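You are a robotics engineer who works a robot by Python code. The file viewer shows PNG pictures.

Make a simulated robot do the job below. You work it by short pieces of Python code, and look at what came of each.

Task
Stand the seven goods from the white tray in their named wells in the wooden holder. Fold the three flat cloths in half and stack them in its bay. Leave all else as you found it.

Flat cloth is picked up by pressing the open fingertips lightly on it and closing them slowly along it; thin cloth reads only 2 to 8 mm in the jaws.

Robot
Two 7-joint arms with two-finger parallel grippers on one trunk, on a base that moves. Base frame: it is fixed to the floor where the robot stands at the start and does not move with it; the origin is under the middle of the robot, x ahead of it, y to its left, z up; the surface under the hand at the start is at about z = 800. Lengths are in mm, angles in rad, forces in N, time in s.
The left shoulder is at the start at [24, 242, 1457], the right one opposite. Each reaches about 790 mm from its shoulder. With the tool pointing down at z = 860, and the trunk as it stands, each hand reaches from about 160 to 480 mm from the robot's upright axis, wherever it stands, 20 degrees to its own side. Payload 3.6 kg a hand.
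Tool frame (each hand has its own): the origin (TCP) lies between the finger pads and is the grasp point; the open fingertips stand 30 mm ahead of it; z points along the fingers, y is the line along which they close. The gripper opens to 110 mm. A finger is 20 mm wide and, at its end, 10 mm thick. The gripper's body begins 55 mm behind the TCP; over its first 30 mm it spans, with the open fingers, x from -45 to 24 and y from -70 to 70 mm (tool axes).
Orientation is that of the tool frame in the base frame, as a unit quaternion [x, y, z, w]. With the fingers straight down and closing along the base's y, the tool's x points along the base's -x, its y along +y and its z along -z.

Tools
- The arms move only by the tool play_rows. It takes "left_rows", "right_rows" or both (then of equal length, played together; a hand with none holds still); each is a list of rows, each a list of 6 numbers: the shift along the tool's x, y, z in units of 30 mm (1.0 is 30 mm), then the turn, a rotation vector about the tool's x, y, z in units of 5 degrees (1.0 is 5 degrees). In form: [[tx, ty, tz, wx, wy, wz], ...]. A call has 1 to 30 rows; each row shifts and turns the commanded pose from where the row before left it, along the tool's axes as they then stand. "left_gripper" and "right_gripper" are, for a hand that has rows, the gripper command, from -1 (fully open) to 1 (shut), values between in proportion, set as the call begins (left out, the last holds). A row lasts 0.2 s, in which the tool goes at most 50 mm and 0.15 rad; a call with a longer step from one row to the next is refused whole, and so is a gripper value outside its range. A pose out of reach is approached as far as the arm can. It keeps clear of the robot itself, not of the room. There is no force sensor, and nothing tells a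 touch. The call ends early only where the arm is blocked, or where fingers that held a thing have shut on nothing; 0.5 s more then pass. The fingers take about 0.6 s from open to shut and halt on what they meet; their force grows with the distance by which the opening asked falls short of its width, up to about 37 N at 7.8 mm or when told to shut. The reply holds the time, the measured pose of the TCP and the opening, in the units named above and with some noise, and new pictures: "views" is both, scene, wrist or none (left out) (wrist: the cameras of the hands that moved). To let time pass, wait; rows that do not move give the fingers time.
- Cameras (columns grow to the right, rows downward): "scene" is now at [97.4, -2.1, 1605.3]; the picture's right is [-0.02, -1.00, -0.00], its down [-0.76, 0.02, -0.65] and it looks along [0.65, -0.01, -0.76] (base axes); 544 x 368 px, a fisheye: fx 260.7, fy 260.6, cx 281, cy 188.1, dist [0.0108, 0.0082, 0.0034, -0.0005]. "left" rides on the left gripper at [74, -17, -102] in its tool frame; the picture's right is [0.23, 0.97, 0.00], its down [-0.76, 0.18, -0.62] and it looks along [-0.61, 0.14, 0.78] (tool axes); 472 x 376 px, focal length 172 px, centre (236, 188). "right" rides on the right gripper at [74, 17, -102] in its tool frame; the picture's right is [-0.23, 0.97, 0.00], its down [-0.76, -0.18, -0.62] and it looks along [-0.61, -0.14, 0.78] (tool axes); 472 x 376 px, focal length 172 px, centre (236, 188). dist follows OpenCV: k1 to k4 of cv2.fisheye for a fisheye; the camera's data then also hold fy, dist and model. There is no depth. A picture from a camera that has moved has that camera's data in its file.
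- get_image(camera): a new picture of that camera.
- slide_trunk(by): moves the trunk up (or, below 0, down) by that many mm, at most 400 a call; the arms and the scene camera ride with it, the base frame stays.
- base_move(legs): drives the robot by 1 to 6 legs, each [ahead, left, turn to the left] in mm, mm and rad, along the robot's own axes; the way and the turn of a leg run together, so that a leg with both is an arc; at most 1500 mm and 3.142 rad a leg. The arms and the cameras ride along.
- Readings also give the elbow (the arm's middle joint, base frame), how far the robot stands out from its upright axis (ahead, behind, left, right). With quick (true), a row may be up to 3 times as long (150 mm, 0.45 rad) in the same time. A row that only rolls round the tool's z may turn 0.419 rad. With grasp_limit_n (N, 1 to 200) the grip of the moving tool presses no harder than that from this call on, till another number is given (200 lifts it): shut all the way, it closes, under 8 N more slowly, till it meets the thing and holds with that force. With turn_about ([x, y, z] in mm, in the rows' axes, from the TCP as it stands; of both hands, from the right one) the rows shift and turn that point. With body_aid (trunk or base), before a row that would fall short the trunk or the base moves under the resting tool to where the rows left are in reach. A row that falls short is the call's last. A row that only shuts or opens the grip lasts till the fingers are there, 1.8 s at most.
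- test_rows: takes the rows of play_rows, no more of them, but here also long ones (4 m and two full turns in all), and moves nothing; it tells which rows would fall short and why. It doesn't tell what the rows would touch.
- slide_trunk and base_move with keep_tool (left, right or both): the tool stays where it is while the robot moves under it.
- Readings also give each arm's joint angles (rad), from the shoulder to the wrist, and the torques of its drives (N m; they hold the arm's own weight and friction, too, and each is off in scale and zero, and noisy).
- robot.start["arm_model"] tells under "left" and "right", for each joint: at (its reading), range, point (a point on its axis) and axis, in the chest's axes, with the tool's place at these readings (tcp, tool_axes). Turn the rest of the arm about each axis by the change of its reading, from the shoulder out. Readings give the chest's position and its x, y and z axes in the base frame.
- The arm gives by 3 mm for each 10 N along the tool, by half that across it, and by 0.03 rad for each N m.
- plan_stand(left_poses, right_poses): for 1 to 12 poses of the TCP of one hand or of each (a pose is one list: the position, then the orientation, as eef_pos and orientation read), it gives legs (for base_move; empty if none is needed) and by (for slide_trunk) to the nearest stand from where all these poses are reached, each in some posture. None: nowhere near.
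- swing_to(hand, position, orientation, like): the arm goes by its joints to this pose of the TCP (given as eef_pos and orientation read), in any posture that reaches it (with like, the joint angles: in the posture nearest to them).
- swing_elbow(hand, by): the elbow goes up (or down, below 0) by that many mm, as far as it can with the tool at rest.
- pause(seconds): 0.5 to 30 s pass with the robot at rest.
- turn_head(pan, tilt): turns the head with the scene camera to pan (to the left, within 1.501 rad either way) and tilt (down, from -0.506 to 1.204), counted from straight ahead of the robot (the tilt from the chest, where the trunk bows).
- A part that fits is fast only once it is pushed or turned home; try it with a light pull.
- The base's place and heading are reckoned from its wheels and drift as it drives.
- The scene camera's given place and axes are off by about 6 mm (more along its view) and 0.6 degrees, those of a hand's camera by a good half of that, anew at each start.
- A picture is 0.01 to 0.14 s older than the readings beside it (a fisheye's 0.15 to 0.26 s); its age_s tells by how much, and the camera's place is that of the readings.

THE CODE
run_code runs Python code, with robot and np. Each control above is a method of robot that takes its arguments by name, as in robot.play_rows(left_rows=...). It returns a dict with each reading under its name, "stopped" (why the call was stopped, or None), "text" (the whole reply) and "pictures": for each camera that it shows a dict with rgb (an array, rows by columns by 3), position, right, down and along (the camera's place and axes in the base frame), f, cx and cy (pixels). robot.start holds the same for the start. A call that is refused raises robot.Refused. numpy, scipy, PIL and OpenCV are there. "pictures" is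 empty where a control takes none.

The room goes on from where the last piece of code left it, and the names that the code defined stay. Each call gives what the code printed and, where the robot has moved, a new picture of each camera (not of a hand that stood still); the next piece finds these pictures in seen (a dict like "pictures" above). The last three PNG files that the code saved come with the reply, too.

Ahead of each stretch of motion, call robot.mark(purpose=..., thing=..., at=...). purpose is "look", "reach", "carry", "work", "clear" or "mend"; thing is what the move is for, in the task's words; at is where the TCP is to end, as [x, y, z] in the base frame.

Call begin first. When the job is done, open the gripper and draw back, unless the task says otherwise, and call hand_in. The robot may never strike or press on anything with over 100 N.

Request:
begin()

```text
The code runs in /workdir/runs/start0.
t: 0.0
left_eef_pos: [394.6, 110.2, 1014.9]
left_orientation: [0.0, 1.0, 0.001, -0.002]
left_finger_gap: 109.8
left_joint angles: [0.246, -0.108, -0.305, 1.564, 0.812, -2.304, 1.157]
left_joint torques: [10.42, -2.48, 0.29, 5.46, 0.12, 0.01, 0.1]
left_elbow: [123.1, 198.9, 1162.0]
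right_eef_pos: [426.4, -344.7, 1079.4]
right_orientation: [0.0, 1.0, 0.003, -0.003]
right_finger_gap: 109.8
right_joint angles: [0.508, -0.211, 0.586, 1.621, 1.709, 2.487, 1.543]
right_joint torques: [12.05, 0.93, -2.75, 5.38, 0.0, -0.07, -0.02]
right_elbow: [192.0, -192.3, 1197.0]
trunk travel left (down, up): [-570.0, 193.0]
robot x, y, heading: [-0.5, 1.2, -0.004]
stands out: [480.0, 270.0, 300.0, 420.0]
chest position: [4.5, -0.1, 1456.6]
chest axes: [[0.9999, -0.0001, -0.0115], [0.0001, 1.0, 0.0001], [0.0115, -0.0001, 0.9999]]
head pan, tilt: [-0.023, 0.857]
at 0 s; pictures: scene, right, left
```

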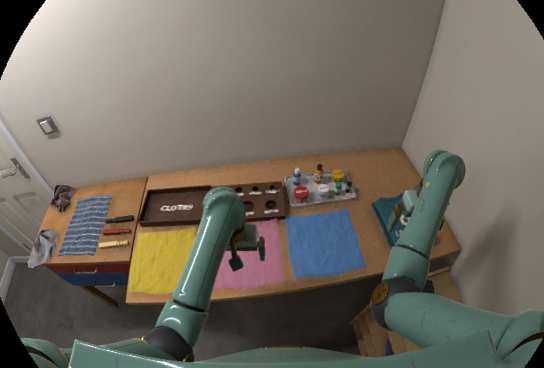

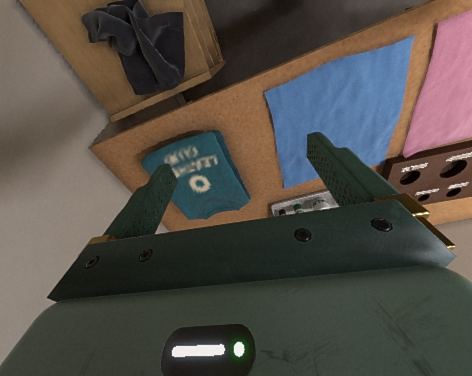

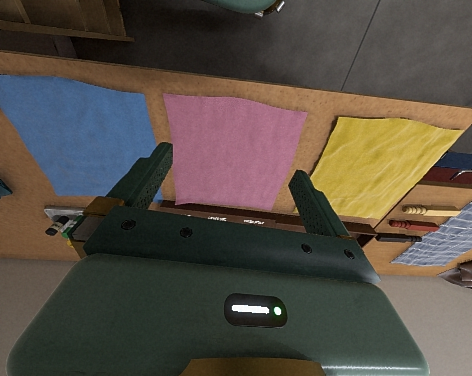

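```python
import cv2, json
from PIL import Image
s=robot.start
for k,v in s.items():
    if k not in('pictures','text'): print(k,v)
for c,p in s['pictures'].items():
    print(c,{k:(v if k!='rgb' else v.shape) for k,v in p.items()})
def crop(img,box,sc,name):
    im=Image.fromarray(img).crop(box); im=im.resize((im.width*sc,im.height*sc),Image.LANCZOS); im.save(name)
crop(s['pictures']['scene']['rgb'],(120,140,400,320),5,'a.png')
crop(s['pictures']['scene']['rgb'],(220,150,370,230),9,'b.png')
```

```text
stopped None
t 0.0
left_eef_pos [394.6, 110.2, 1014.9]
left_orientation [0.0, 1.0, 0.001, -0.002]
left_finger_gap 109.8
left_joint angles [0.246, -0.108, -0.305, 1.564, 0.812, -2.304, 1.157]
left_joint torques [10.42, -2.48, 0.29, 5.46, 0.12, 0.01, 0.1]
left_elbow [123.1, 198.9, 1162.0]
right_eef_pos [426.4, -344.7, 1079.4]
right_orientation [0.0, 1.0, 0.003, -0.003]
right_finger_gap 109.8
right_joint angles [0.508, -0.211, 0.586, 1.621, 1.709, 2.487, 1.543]
right_joint torques [12.05, 0.93, -2.75, 5.38, 0.0, -0.07, -0.02]
right_elbow [192.0, -192.3, 1197.0]
trunk travel left (down, up) [-570.0, 193.0]
robot x, y, heading [-0.5, 1.2, -0.004]
stands out [480.0, 270.0, 300.0, 420.0]
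chest position [4.5, -0.1, 1456.6]
chest axes [[0.9999, -0.0001, -0.0115], [0.0001, 1.0, 0.0001], [0.0115, -0.0001, 0.9999]]
head pan, tilt [-0.023, 0.857]
arm_model {'left': {'at': [0.24662, -0.10838, -0.30456, 1.56382, 0.81158, -2.30349, 1.15715], 'range': [[-1.15192, 2.96706], [-0.40143, 2.56563], [-2.56563, 2.56563], [0.03491, 2.51327], [-2.86234, 2.86234], [-2.86234, 2.86234], [-3.00197, 3.00197]], 'point': [[19.5, 173.9, 0.2], [19.5, 241.9, 0.2], [42.3, 231.8, -90.0], [122.1, 199.4, -292.8], [213.7, 168.8, -297.2], [393.6, 110.2, -246.7], [394.0, 110.3, -301.7]], 'axis': [[0.0, -1.0, 0.0001], [0.9696, 0.0, 0.2445], [-0.2431, 0.1083, 0.9639], [-0.3161, -0.9484, 0.0269], [-0.9188, 0.2989, -0.2579], [-0.7965, -0.349, 0.4937], [-0.0076, -0.0013, 1.0]], 'slides': [False, False, False, False, False, False, False], 'tcp': [395.0, 110.5, -436.7], 'tool_axes': [[-1.0, -0.0004, -0.0076], [-0.0004, 1.0, 0.0013], [0.0076, 0.0013, -1.0]]}, 'right': {'at': [0.50859, -0.21153, 0.58643, 1.62211, 1.70868, 2.48692, 1.54252], 'range': [[-1.15192, 2.96706], [-0.40143, 2.56563], [-2.56563, 2.56563], [0.03491, 2.51327], [-2.86234, 2.86234], [-2.86234, 2.86234], [-3.00197, 3.00197]], 'point': [[19.5, -173.5, 0.3], [19.5, -241.5, 0.3], [64.1, -221.9, -79.6], [191.0, -191.9, -257.2], [275.9, -237.3, -249.6], [424.5, -345.2, -181.5], [424.9, -345.0, -236.5]], 'axis': [[0.0, -1.0, 0.0001], [-0.8733, -0.0001, -0.4872], [0.4763, 0.2098, -0.8539], [-0.3981, -0.8145, -0.4221], [0.7586, -0.551, 0.3478], [0.8693, -0.0227, -0.4938], [0.0074, 0.0045, -1.0]], 'slides': [False, False, False, False, False, False, False], 'tcp': [425.9, -344.4, -371.5], 'tool_axes': [[-1.0, 0.0006, -0.0074], [0.0005, 1.0, 0.0045], [0.0074, 0.0045, -1.0]]}}
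scene {'position': array([  97.4,   -2.1, 1605.3]), 'right': array([-2.300e-02, -9.997e-01, -1.000e-04]), 'down': array([-0.7557,  0.0174, -0.6547]), 'along': array([ 0.6545, -0.0149, -0.7559]), 'f': 260.7, 'cx': 281.0, 'cy': 188.1, 'fy': 260.6, 'dist': array([ 0.0108,  0.0082,  0.0034, -0.0005]), 'model': 'fisheye', 'age_s': 0.168, 'rgb': (368, 544, 3)}
right {'position': array([ 352.5, -327. , 1181.5]), 'right': array([0.2273, 0.9738, 0.0031]), 'down': array([ 0.7647, -0.1805,  0.6186]), 'along': array([ 0.6029, -0.1382, -0.7858]), 'f': 171.8, 'cx': 236.0, 'cy': 188.0, 'age_s': 0.089, 'rgb': (376, 472, 3)}
left {'position': array([ 321.2,   92.9, 1117.1]), 'right': array([-0.2279,  0.9737,  0.002 ]), 'down': array([0.7646, 0.1777, 0.6195]), 'along': array([ 0.6028,  0.1428, -0.785 ]), 'f': 171.8, 'cx': 236.0, 'cy': 188.0, 'age_s': 0.092, 'rgb': (376, 472, 3)}
at 0 s; pictures: a.png, b.png
```

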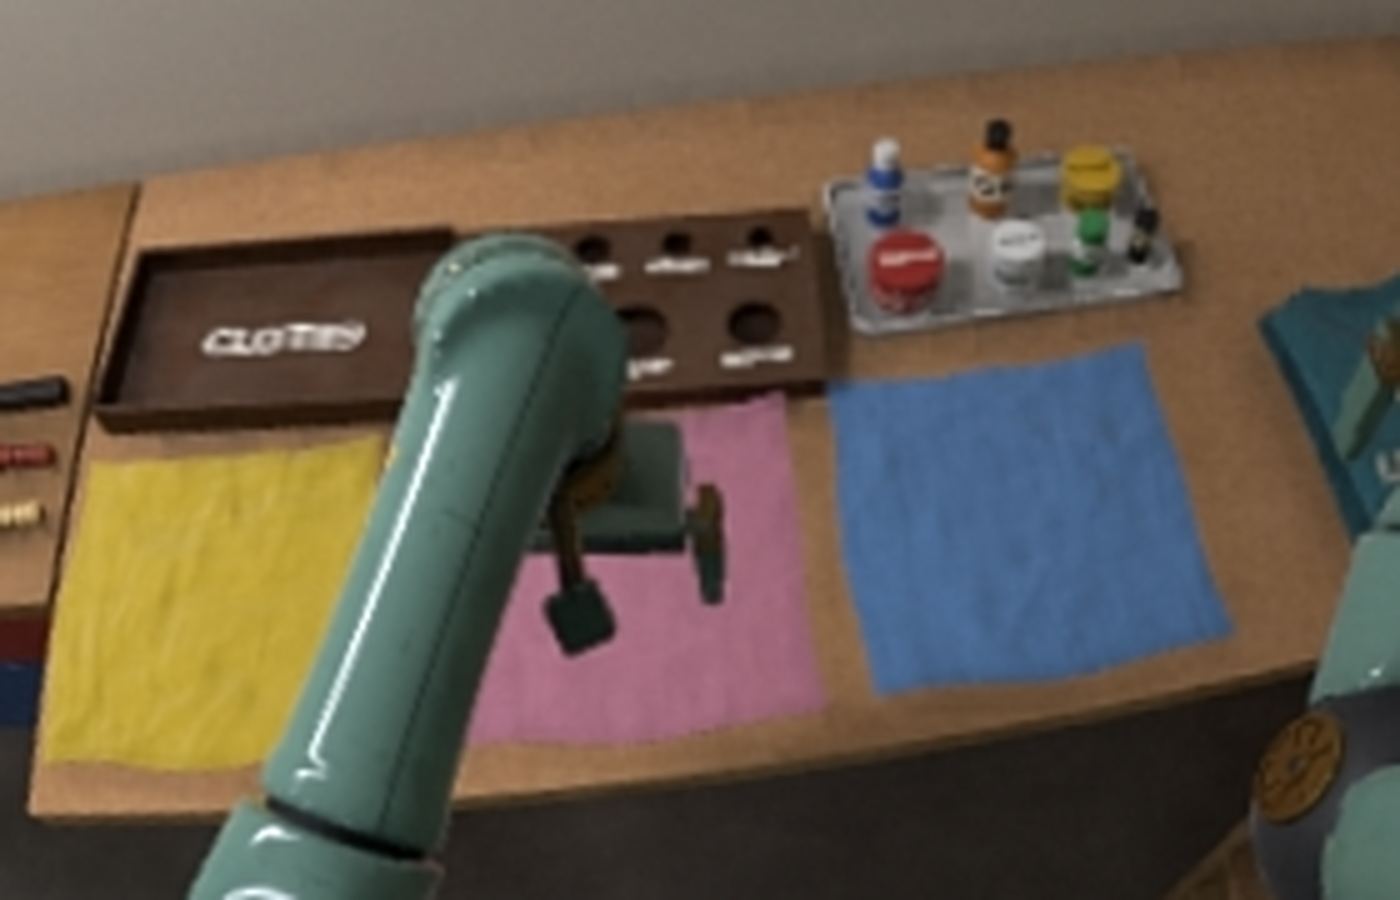

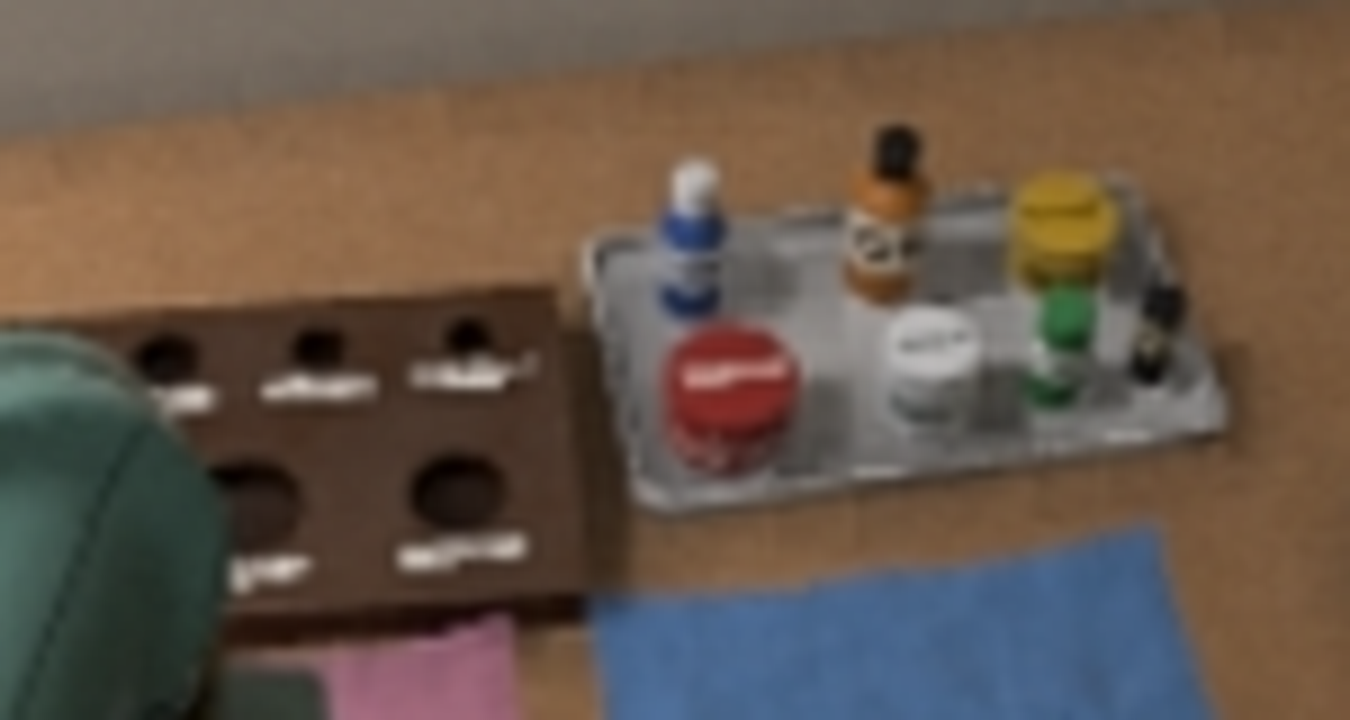

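```python
from scipy.spatial.transform import Rotation as Rot
def axes(p): return np.array([p['right'],p['down'],p['along']],float)
def ray(p,u,v):
    x=(u-p['cx'])/p['f']; y=(v-p['cy'])/p.get('fy',p['f'])
    if p.get('model')=='fisheye':
        td=np.hypot(x,y); k=p['dist']; t=td
        for _ in range(20):
            t=td/(1+k[0]*t**2+k[1]*t**4+k[2]*t**6+k[3]*t**8)
        d=np.array([x/td*np.sin(t),y/td*np.sin(t),np.cos(t)]) if td>1e-9 else np.array([0,0,1.])
    else: d=np.array([x,y,1.]); d/=np.linalg.norm(d)
    return axes(p).T@d
def onz(p,u,v,z):
    d=ray(p,u,v); o=np.array(p['position'],float); return o+d*(z-o[2])/d[2]
def proj(p,P):
    P=np.asarray(P,float); c=(P-np.array(p['position']))@axes(p).T
    if p.get('model')=='fisheye':
        r=np.hypot(c[...,0],c[...,1])+1e-9; t=np.arctan2(r,c[...,2]); k=p['dist']
        td=t*(1+k[0]*t**2+k[1]*t**4+k[2]*t**6+k[3]*t**8)
        return np.stack([p['cx']+p['f']*td*c[...,0]/r,p['cy']+p['fy']*td*c[...,1]/r],-1)
    return np.stack([p['cx']+p['f']*c[...,0]/c[...,2],p['cy']+p['f']*c[...,1]/c[...,2]],-1)
def tri(obs):
    A=np.zeros((3,3));b=np.zeros(3)
    for p,u,v in obs:
        d=ray(p,u,v);M=np.eye(3)-np.outer(d,d);A+=M;b+=M@np.array(p['position'])
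    X=np.linalg.solve(A,b); return X,[np.round(proj(p,X)-[u,v],1) for p,u,v in obs]
def avg(cam,n=6):
    ps=[robot.get_image(camera=cam)['pictures'][cam] for _ in range(n)]
    p=dict(ps[-1]); p['rgb']=np.mean([q['rgb'].astype(float) for q in ps],0).round().astype(np.uint8)
    for k in('position','right','down','along'): p[k]=np.mean([q[k] for q in ps],0)
    return p
def ortho(p,z,x0,x1,y0,y1,sc,name=None,grid=50):
    # up = +x, left = +y
    xs=x1-(np.arange(int((x1-x0)*sc))+.5)/sc; ys=y1-(np.arange(int((y1-y0)*sc))+.5)/sc
    X,Y=np.meshgrid(xs,ys,indexing='ij'); P=np.stack([X,Y,np.full_like(X,z)],-1)
    uv=proj(p,P).astype(np.float32)
    im=cv2.remap(p['rgb'],uv[...,0],uv[...,1],cv2.INTER_CUBIC)
    if grid:
        for x in range(int(np.ceil(x0/grid))*grid,int(x1)+1,grid):
            r=int((x1-x)*sc); cv2.line(im,(0,r),(12,r),(0,255,255),1); cv2.putText(im,str(x),(14,r+4),0,.4,(0,255,255),1)
            for y in range(int(np.ceil(y0/grid))*grid,int(y1)+1,grid):
                cv2.drawMarker(im,(int((y1-y)*sc),r),(0,255,255),cv2.MARKER_CROSS,5,1)
        for y in range(int(np.ceil(y0/grid))*grid,int(y1)+1,grid):
            c=int((y1-y)*sc); cv2.putText(im,str(y),(c-12,12),0,.4,(0,255,255),1)
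    if name: Image.fromarray(im).save(name)
    return im
S0=avg('scene',10); L0=avg('left'); R0=avg('right')
ortho(S0,800,250,900,-600,600,1.25,'a.png')
ortho(L0,800,250,900,-600,600,1.25,'b.png')
ortho(R0,800,250,900,-600,600,1.25,'c.png')
```

```text
at 0 s; pictures: a.png, b.png, c.png
```

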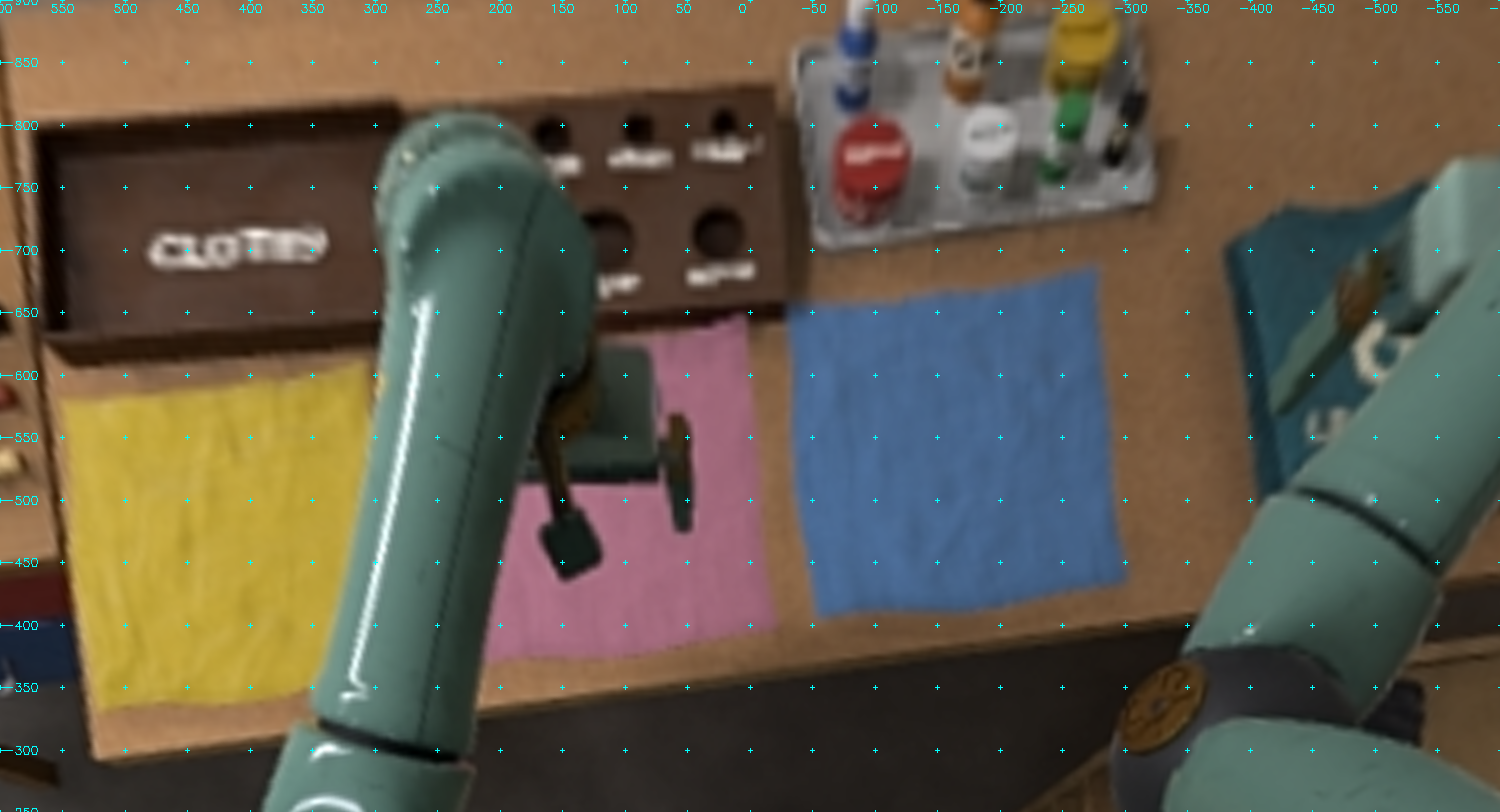

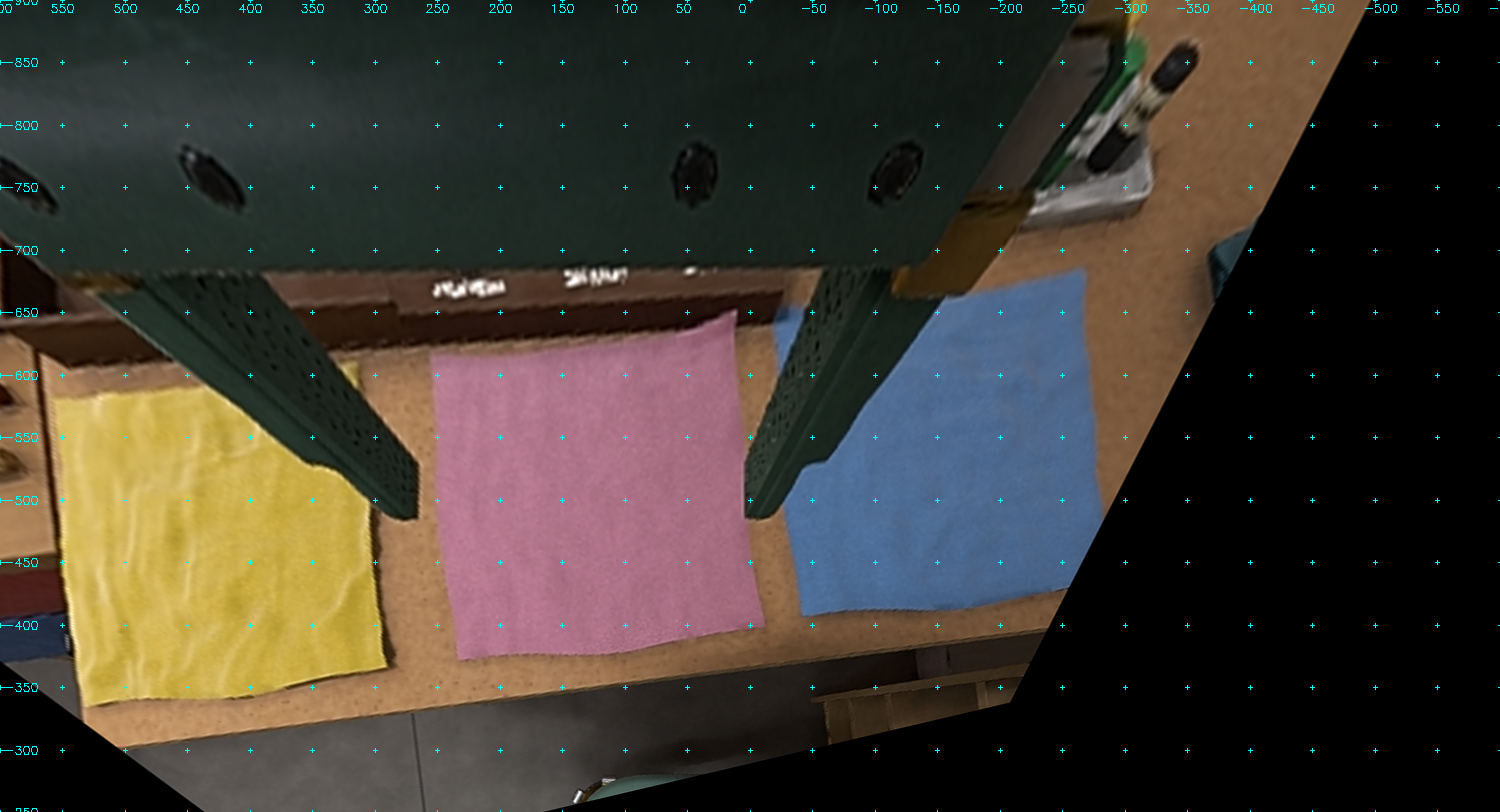

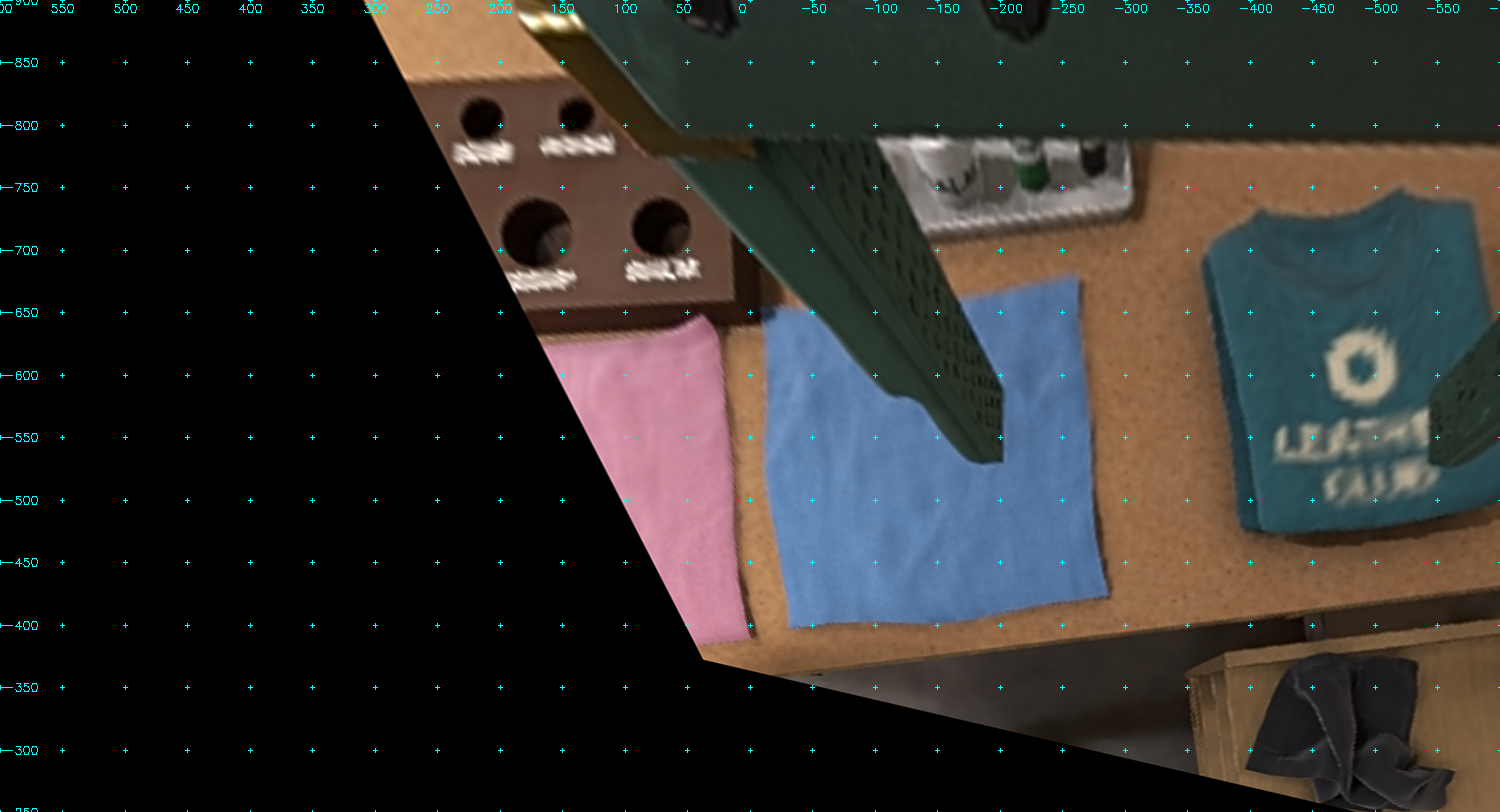

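```python
def Rtool(yaw=0,pitch=0,roll=0):
    # yaw about base z; pitch>0 leans the fingers ahead; roll>0 leans the fingers to the left (deg)
    R0=np.array([[-1,0,0],[0,1,0],[0,0,-1.]]).T
    return Rot.from_euler('z',yaw,degrees=True).as_matrix()@Rot.from_euler('x',roll,degrees=True).as_matrix()@Rot.from_euler('y',-pitch,degrees=True).as_matrix()@R0
def pose(p,R): return [float(x) for x in p]+[float(x) for x in Rot.from_matrix(R).as_quat()]
print(Rtool(0,30)[:,2],Rtool(0,0,30)[:,2])
pts=[(830,-85,880),(840,-170,880),(840,-255,850),(745,-95,840),(760,-190,840),(760,-240,860),(775,-290,860),(770,20,900),(765,160,900),(755,230,900),(690,25,860),(670,200,860)]
for pit in (0,15,30):
    r=robot.plan_stand(right_poses=[pose(p,Rtool(7,pit)) for p in pts])
    print(pit,r['text'])
r=robot.plan_stand(left_poses=[pose(p,Rtool(7,0)) for p in [(350,520,830),(580,540,830),(750,530,880)]],right_poses=[pose(p,Rtool(7,0)) for p in [(380,300,830),(600,320,830),(770,320,880)]])
print(r['text'])
crop(R0['rgb'],(372,130,472,230),10,'a.png')
crop(L0['rgb'],(150,195,300,240),10,'b.png')
crop(S0['rgb'],(220,150,370,230),9,'c.png')
```

```text
[ 0.5        0.        -0.8660254] [ 0.         0.5       -0.8660254]
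0 legs: [[225.0, 75.0, 0.0], [0.0, 0.0, 0.524]]
by: -300.0
15 legs: [[225.0, 150.0, 0.0], [0.0, 0.0, 0.262]]
by: -300.0
30 legs: [[150.0, 75.0, 0.0], [0.0, 0.0, 0.262]]
by: -400.0
legs: None
by: None
at 0 s; pictures: scene, a.png, b.png, c.png
```

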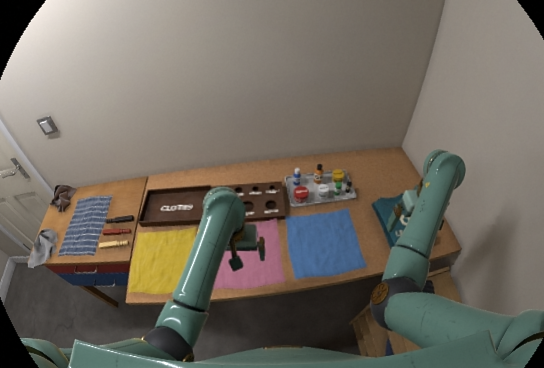

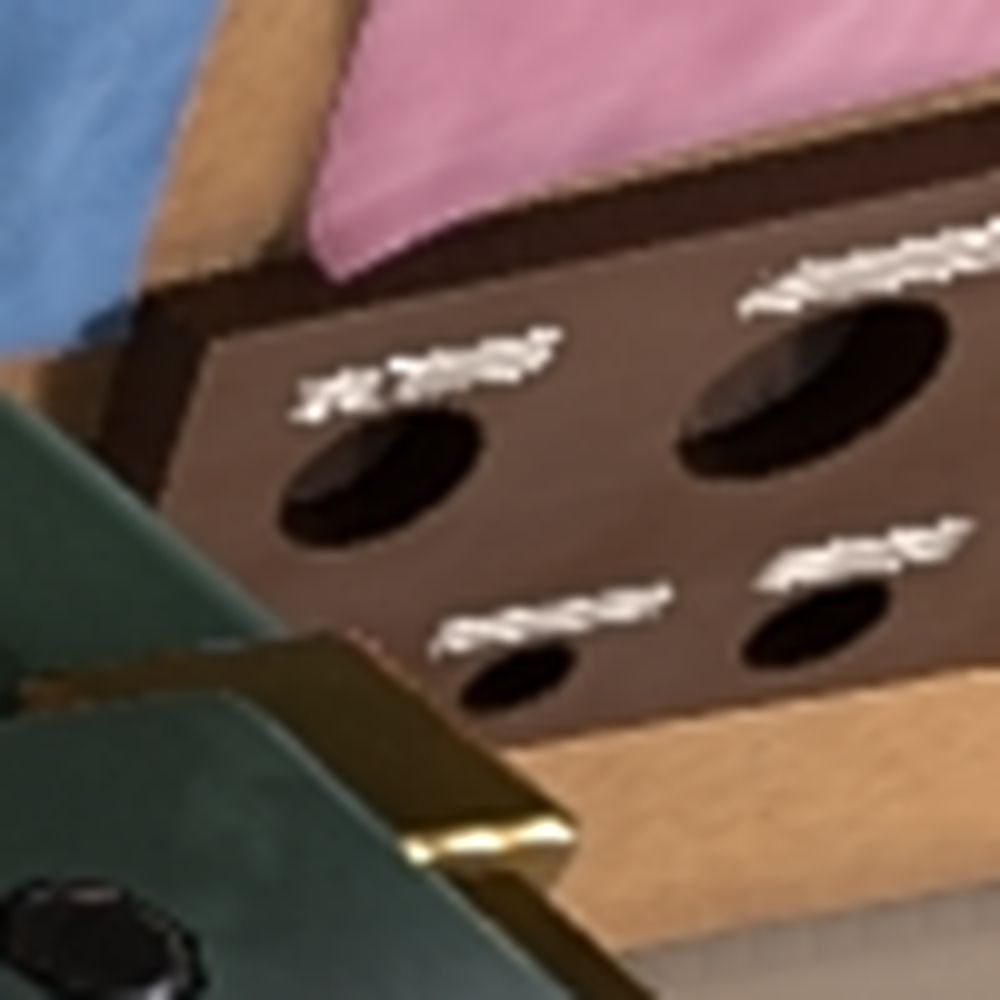

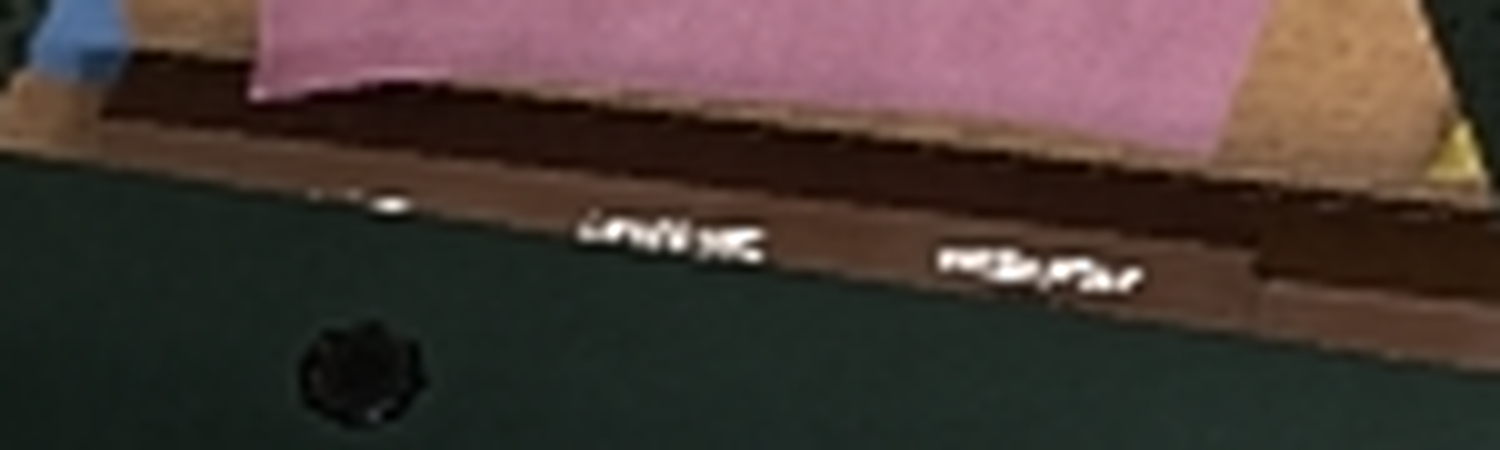

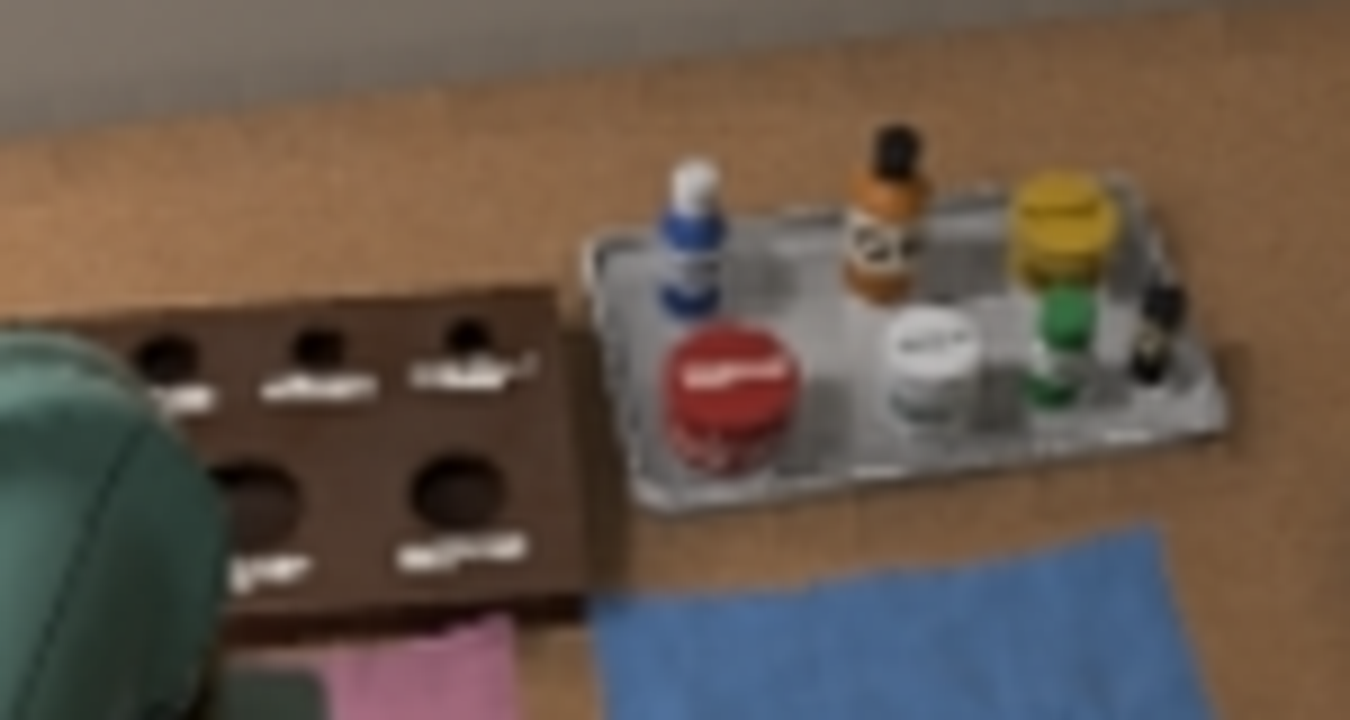

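```python
def gam(img,g=0.6): return (255*(img/255.)**g).astype(np.uint8)
crop(gam(L0['rgb']),(0,0,472,140),3,'a.png')
crop(gam(R0['rgb']),(0,0,472,200),3,'b.png')
crop(gam(S0['rgb']),(0,220,544,368),3,'c.png')
def rows_between(p0,R0_,p1,R1_,n):
    rows=[];rv=Rot.from_matrix(R0_.T@R1_).as_rotvec()/n;R=R0_.copy();d=(np.array(p1,float)-p0)/n
    for i in range(n):
        rows.append(list(R.T@d/30)+list(np.degrees(rv)/5));R=R@Rot.from_rotvec(rv).as_matrix()
    return rows
p0=np.array(s['right_eef_pos']);Rr=Rot.from_quat(s['right_orientation']).as_matrix()
for tgt in [(600,-240,860),(700,-240,860),(800,-240,860)]:
    r=robot.test_rows(right_rows=rows_between(p0,Rr,tgt,Rr,4)); print(tgt,r['text'])
for x in (500,560,600,640,680,720,760):
    r=robot.plan_stand(right_poses=[pose((x,-240,860),Rtool(0,0))]); print(x,r['text'].replace('\n',' '))
```

```text
(600, -240, 860) right hand would fall short: row 3, 4 (row 3: the arm is stretched; short by 41.0 mm and 0.0 rad; the last pose is in reach with the trunk moved by -250.0 mm; with body_aid the robot looks for a place from which the rows are in reach)
(700, -240, 860) right hand would fall short: row 2, 3, 4 (row 2: the arm is stretched; short by 16.0 mm and 0.0 rad; the last pose is in reach with the trunk moved by -450.0 mm; with body_aid the robot looks for a place from which the rows are in reach)
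(800, -240, 860) right hand would fall short: row 2, 3, 4 (row 2: the arm is stretched; short by 62.0 mm and 0.0 rad; no clear posture reaches the last pose from here; it does with the base 200.0 mm ahead and 0.0 to the left and the trunk moved by -300.0; with body_aid the robot looks for a place from which the rows are in reach)
500 legs: [] by: -300.0
560 legs: [[75.0, 0.0, 0.0]] by: -200.0
600 legs: [] by: -400.0
640 legs: [] by: -500.0
680 legs: [[75.0, 0.0, 0.0]] by: -400.0
720 legs: [[150.0, 0.0, 0.0]] by: -400.0
760 legs: [[225.0, 0.0, 0.0]] by: -300.0
at 0 s; pictures: scene, a.png, b.png, c.png
```

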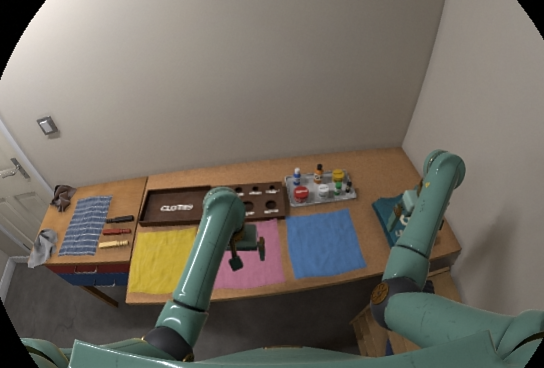

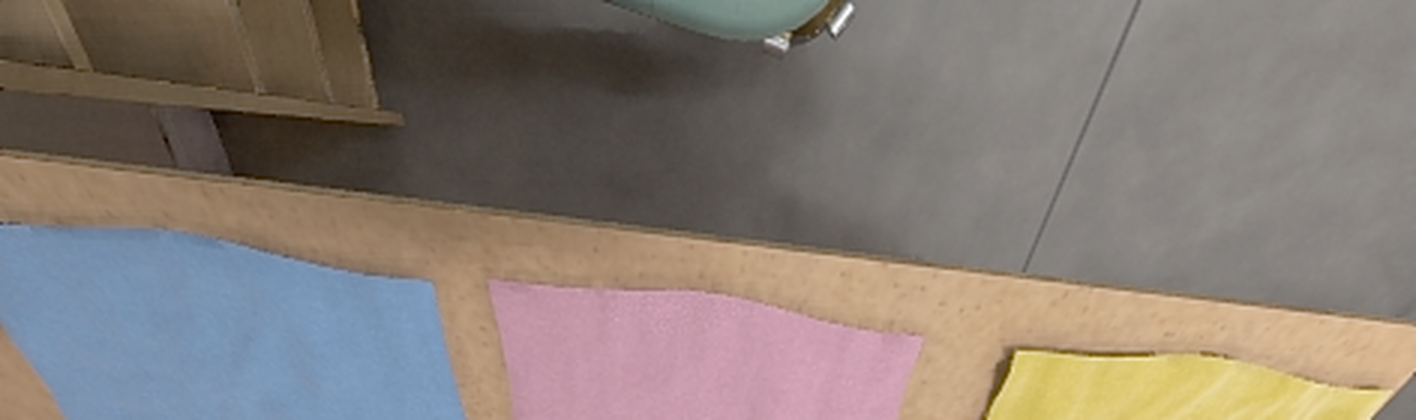

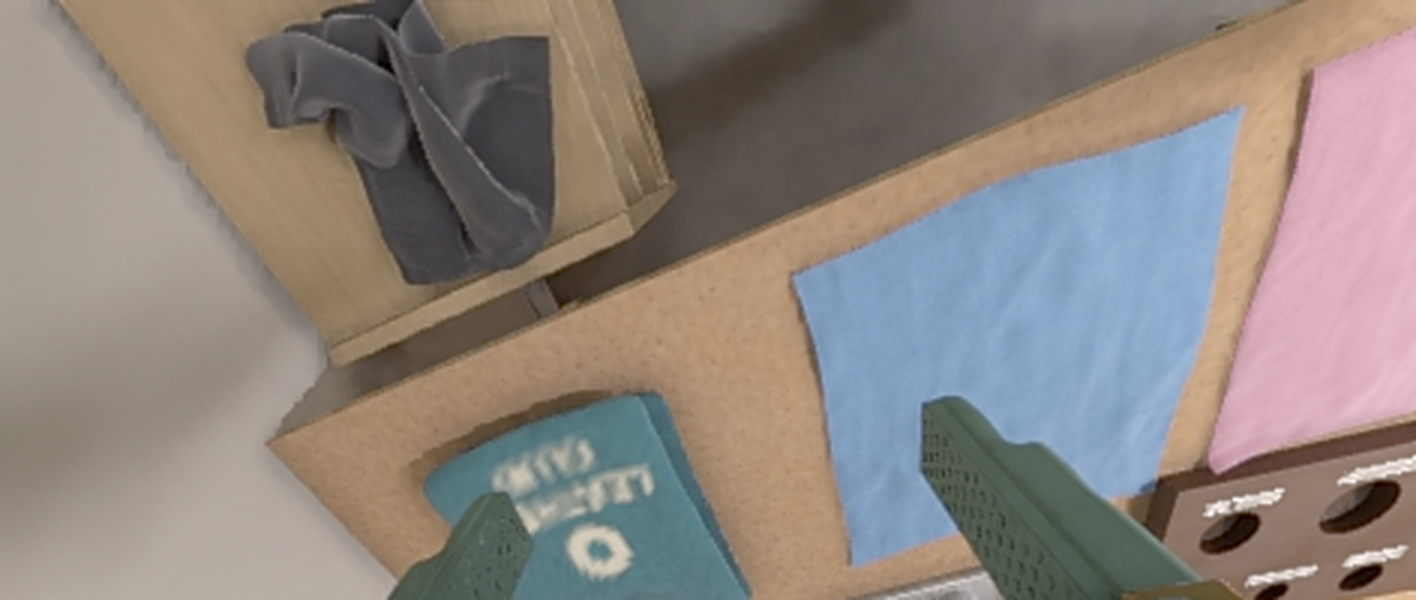

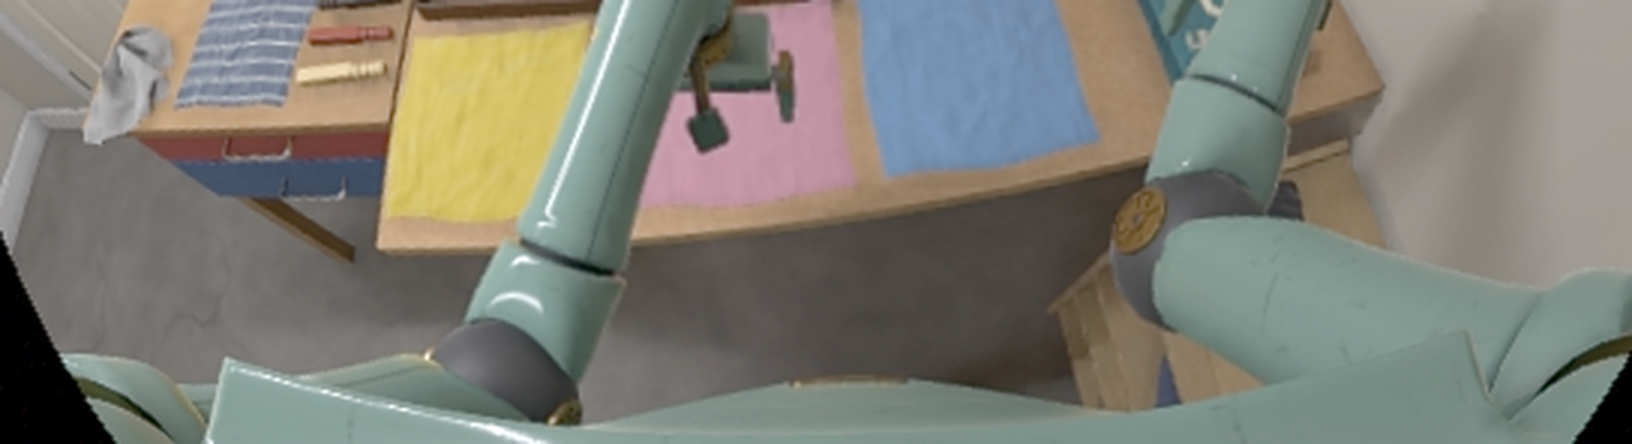

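```python
from scipy.optimize import least_squares
AM=s['arm_model']
def fk(h,q,chest,cax):
    m=AM[h];T=np.eye(4);pts=[]
    for i in range(7):
        pt=np.array(m['point'][i]);ax=np.array(m['axis'][i]);ax/=np.linalg.norm(ax)
        pts.append(T[:3,:3]@pt+T[:3,3])
        R=Rot.from_rotvec(ax*(q[i]-m['at'][i])).as_matrix();A=np.eye(4);A[:3,:3]=R;A[:3,3]=pt-R@pt;T=T@A
    C=np.array(cax).T
    return C@(T[:3,:3]@np.array(m['tcp'])+T[:3,3])+chest, C@T[:3,:3]@np.array(m['tool_axes']).T, [C@p+chest for p in pts]
def ik(h,p,R,chest,cax,q0,w=1.0):
    rg=np.array(AM[h]['range']);q0=np.clip(q0,rg[:,0]+.06,rg[:,1]-.06)
    def f(q):
        P,Q,_=fk(h,q,chest,cax);return np.r_[P-p,200*Rot.from_matrix(R.T@Q).as_rotvec(),w*(q-q0)]
    r=least_squares(f,q0,bounds=(rg[:,0]+.05,rg[:,1]-.05));return r.x,np.linalg.norm(r.fun[:6])
print(fk('right',s['right_joint angles'],np.array(s['chest position']),s['chest axes'])[0])
# table edge
e=[onz(L0,0,49,800),onz(L0,471,108,800),onz(R0,90,147,800),onz(R0,433,0,800),onz(S0,125.5,303,800),onz(S0,461,250,800)]
print(np.round(e))
print('shelf corner',tri([(R0,225.5,62.5),(L0,134,41),(S0,349.5,323)]))
print('blue corners',tri([(R0,414,35.5),(L0,144,93.5),(S0,295.5,279)]),tri([(R0,264.5,91.5),(S0,366.3,266.3)]))
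TH=0.13
def W(u,v,z=0): return np.array([u*np.cos(TH)-v*np.sin(TH),u*np.sin(TH)+v*np.cos(TH),z])
def UV(P): return np.array([P[0]*np.cos(TH)+P[1]*np.sin(TH),-P[0]*np.sin(TH)+P[1]*np.cos(TH),P[2]])
print([np.round(UV(x)) for x in e])
for hd in (0.55,0.69):
  ch=W(160,35,1207);cax=Rot.from_euler('z',hd).as_matrix().T
  for yaw in (7,):
    q=np.array(s['right_joint angles'])
    for p in [(700,-100,1000)]+pts:
        q,err=ik('right',np.array(p,float),Rtool(yaw),ch,cax,q)
        print(hd,yaw,p,np.round(q,2),round(err,1),np.round(fk('right',q,ch,cax)[2][3]))
```

```text
[ 425.87287011 -344.48943859 1079.79322436]
[[ 394. -236.  800.]
 [ 302.  505.  800.]
 [ 445. -703.  800.]
 [ 359.  -20.  800.]
 [ 290.  522.  800.]
 [ 454. -723.  800.]]
shelf corner (array([ 384.245255  , -395.71239906,   45.02616816]), [array([-1.3,  1.3]), array([-2.4, -2.1]), array([-3. ,  0.2])])
blue corners (array([400.09446014, -44.75670679, 811.70644458]), [array([-3.6,  3.4]), array([-6. , -3.9]), array([-3.3, -0. ])]) (array([ 418.13404161, -288.3559479 ,  835.81704452]), [array([0.4, 0.7]), array([0.2, 0.4])])
[array([ 360., -286.,  800.]), array([365., 462., 800.]), array([ 350., -755.,  800.]), array([354., -66., 800.]), array([355., 480., 800.]), array([ 356., -776.,  800.])]
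0.55 7 (700, -100, 1000) [ 1.14 -0.35  1.12  1.86  0.88  2.54  1.2 ] 0.0 [ 492.   76. 1093.]
0.55 7 (830, -85, 880) [ 1.1  -0.02  1.19  1.01  1.52  1.96  2.03] 0.0 [ 550.  -11. 1075.]
0.55 7 (840, -170, 880) [1.1  0.16 1.23 0.94 1.55 1.96 1.92] 0.0 [ 571.  -62. 1078.]
0.55 7 (840, -255, 850) [1.05 0.37 1.3  0.75 1.65 1.82 1.92] 0.0 [ 581. -131. 1076.]
0.55 7 (745, -95, 840) [ 0.97 -0.26  1.31  1.47  1.52  1.94  1.81] 0.0 [ 490.   41. 1040.]
0.55 7 (760, -190, 840) [ 0.98 -0.04  1.38  1.39  1.54  1.96  1.65] 0.0 [ 529.  -16. 1037.]
0.55 7 (760, -240, 860) [1.01 0.06 1.41 1.39 1.49 2.01 1.52] 0.0 [ 548.  -43. 1046.]
0.55 7 (775, -290, 860) [1.01 0.23 1.42 1.22 1.53 1.98 1.53] 0.0 [ 565.  -91. 1052.]
0.55 7 (770, 20, 900) [ 1.08 -0.35  1.13  1.3   1.39  2.06  2.06] 0.0 [ 486.   72. 1075.]
0.55 7 (765, 160, 900) [ 1.1  -0.35  0.88  0.87  1.57  2.01  2.56] 0.0 [ 488.   78. 1087.]
0.55 7 (755, 230, 900) [ 1.26 -0.29  0.98  0.42  1.58  1.79  2.95] 1.2 [ 514.   72. 1129.]
0.55 7 (690, 25, 860) [ 0.6  -0.35  0.63  1.63  1.54  2.47  1.95] 0.0 [411.  36. 975.]
0.55 7 (670, 200, 860) [ 0.7  -0.35  0.22  1.2   1.86  2.33  2.64] 0.0 [424.  57. 999.]
0.69 7 (700, -100, 1000) [ 1.18 -0.24  1.24  1.98  0.87  2.48  1.11] 0.0 [ 516.  103. 1098.]
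0.69 7 (830, -85, 880) [1.05 0.05 1.27 1.21 1.49 2.04 1.87] 0.0 [ 561.   22. 1060.]
0.69 7 (840, -170, 880) [1.04 0.23 1.32 1.13 1.52 2.03 1.75] 0.0 [ 586.  -31. 1062.]
0.69 7 (840, -255, 850) [0.97 0.44 1.41 0.95 1.64 1.91 1.75] 0.0 [ 598.  -98. 1058.]
0.69 7 (745, -95, 840) [ 0.95 -0.18  1.4   1.61  1.52  2.    1.69] 0.0 [ 504.   65. 1029.]
0.69 7 (760, -190, 840) [0.94 0.06 1.47 1.51 1.54 2.02 1.53] 0.0 [ 546.    5. 1026.]
0.69 7 (760, -240, 860) [0.96 0.18 1.51 1.49 1.49 2.07 1.4 ] 0.0 [ 568.  -24. 1036.]
0.69 7 (775, -290, 860) [0.94 0.34 1.53 1.33 1.52 2.04 1.4 ] 0.0 [ 585.  -72. 1041.]
0.69 7 (770, 20, 900) [ 1.06 -0.29  1.21  1.48  1.36  2.11  1.92] 0.0 [ 494.  103. 1066.]
0.69 7 (765, 160, 900) [ 1.07 -0.35  1.02  1.15  1.45  2.07  2.38] 0.0 [ 479.  119. 1075.]
0.69 7 (755, 230, 900) [ 1.13 -0.35  0.98  0.88  1.51  1.97  2.66] 0.0 [ 486.  124. 1093.]
0.69 7 (690, 25, 860) [ 0.62 -0.35  0.83  1.78  1.47  2.47  1.83] 0.0 [414.  70. 974.]
0.69 7 (670, 200, 860) [ 0.64 -0.35  0.39  1.4   1.69  2.42  2.48] 0.0 [414.  82. 985.]
at 0 s; pictures: none, as the robot has not moved
```

```python
ST=dict(s)
def upd(r):
    ST.update({k:v for k,v in r.items() if k not in('pictures',)})
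    if r.get('stopped'): print('STOPPED:',r['stopped'])
    return r
def show(keys=None):
    for k in keys or ['t','left_eef_pos','left_orientation','left_finger_gap','left_joint angles','left_elbow','right_eef_pos','right_orientation','right_finger_gap','right_joint angles','right_elbow','robot x, y, heading','stands out','chest position','chest axes','head pan, tilt']: print(k,ST[k])
robot.mark(purpose='reach',thing='goods on the white tray',at=[700,-100,1010])
r=upd(robot.slide_trunk(by=-70))
r=upd(robot.slide_trunk(by=-180,keep_tool='both'))
print(r['text'])
```

```text
t: 1.9
left_eef_pos: [395.1, 110.4, 945.4]
left_orientation: [0.0, 1.0, 0.001, -0.003]
left_finger_gap: 109.8
left_joint angles: [0.243, -0.115, -0.298, 1.59, 0.81, -2.321, 1.161]
left_joint torques: [9.62, -2.37, -0.21, 4.74, 0.09, 0.06, 0.08]
left_elbow: [123.0, 197.0, 1090.1]
left hand out of reach, approached as far as the arm can: row 1
right_eef_pos: [426.5, -345.2, 1009.2]
right_orientation: [0.0, 1.0, 0.003, -0.003]
right_finger_gap: 109.8
right_joint angles: [0.511, -0.215, 0.586, 1.648, 1.695, 2.506, 1.518]
right_joint torques: [11.94, 1.49, -2.77, 5.46, -0.05, -0.07, -0.02]
right_elbow: [195.2, -191.0, 1124.2]
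trunk travel left (down, up): [-499.0, 264.0]
robot x, y, heading: [-0.5, 1.2, -0.004]
stands out: [480.0, 270.0, 300.0, 420.0]
chest position: [10.4, -0.0, 1386.1]
chest axes: [[0.9996, -0.0001, -0.0281], [0.0001, 1.0, 0.0001], [0.0281, -0.0001, 0.9996]]
head pan, tilt: [-0.023, 0.857]
at 2 s; pictures: scene, right, left
```

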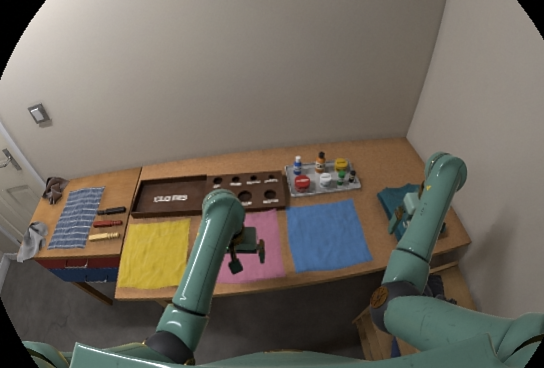

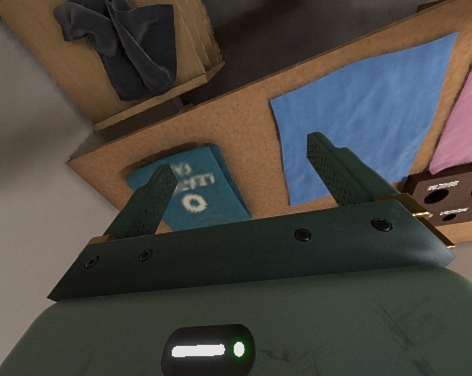

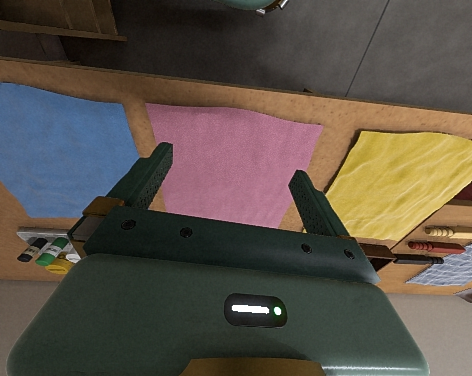

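```python
def cur(h): return np.array(ST[h+'_eef_pos'],float),Rot.from_quat(ST[h+'_orientation']).as_matrix()
S1=avg('scene',8); L1=avg('left'); R1=avg('right')
for h,tg in [('left',(395,110,1125)),('left',(420,260,1125)),('left',(450,300,1150)),('right',(426,-345,1190)),('right',(470,-345,1190))]:
    p0,R_=cur(h); r=robot.test_rows(**{h+'_rows':rows_between(p0,R_,tg,R_,10)}); print(h,tg,r['text'])
ortho(S1,830,560,900,-350,600,1.6,'a.png')
```

```text
left (395, 110, 1125) every row is in reach
left (420, 260, 1125) every row is in reach
left (450, 300, 1150) every row is in reach
right (426, -345, 1190) right hand would fall short: row 8, 9, 10 (row 8: joint 2, 6 at its end (1 is at the shoulder); short by 17.0 mm and 0.0 rad; another posture of the arm reaches the last pose; with body_aid the robot looks for a place from which the rows are in reach)
right (470, -345, 1190) every row is in reach
at 2 s; pictures: scene, a.png
```

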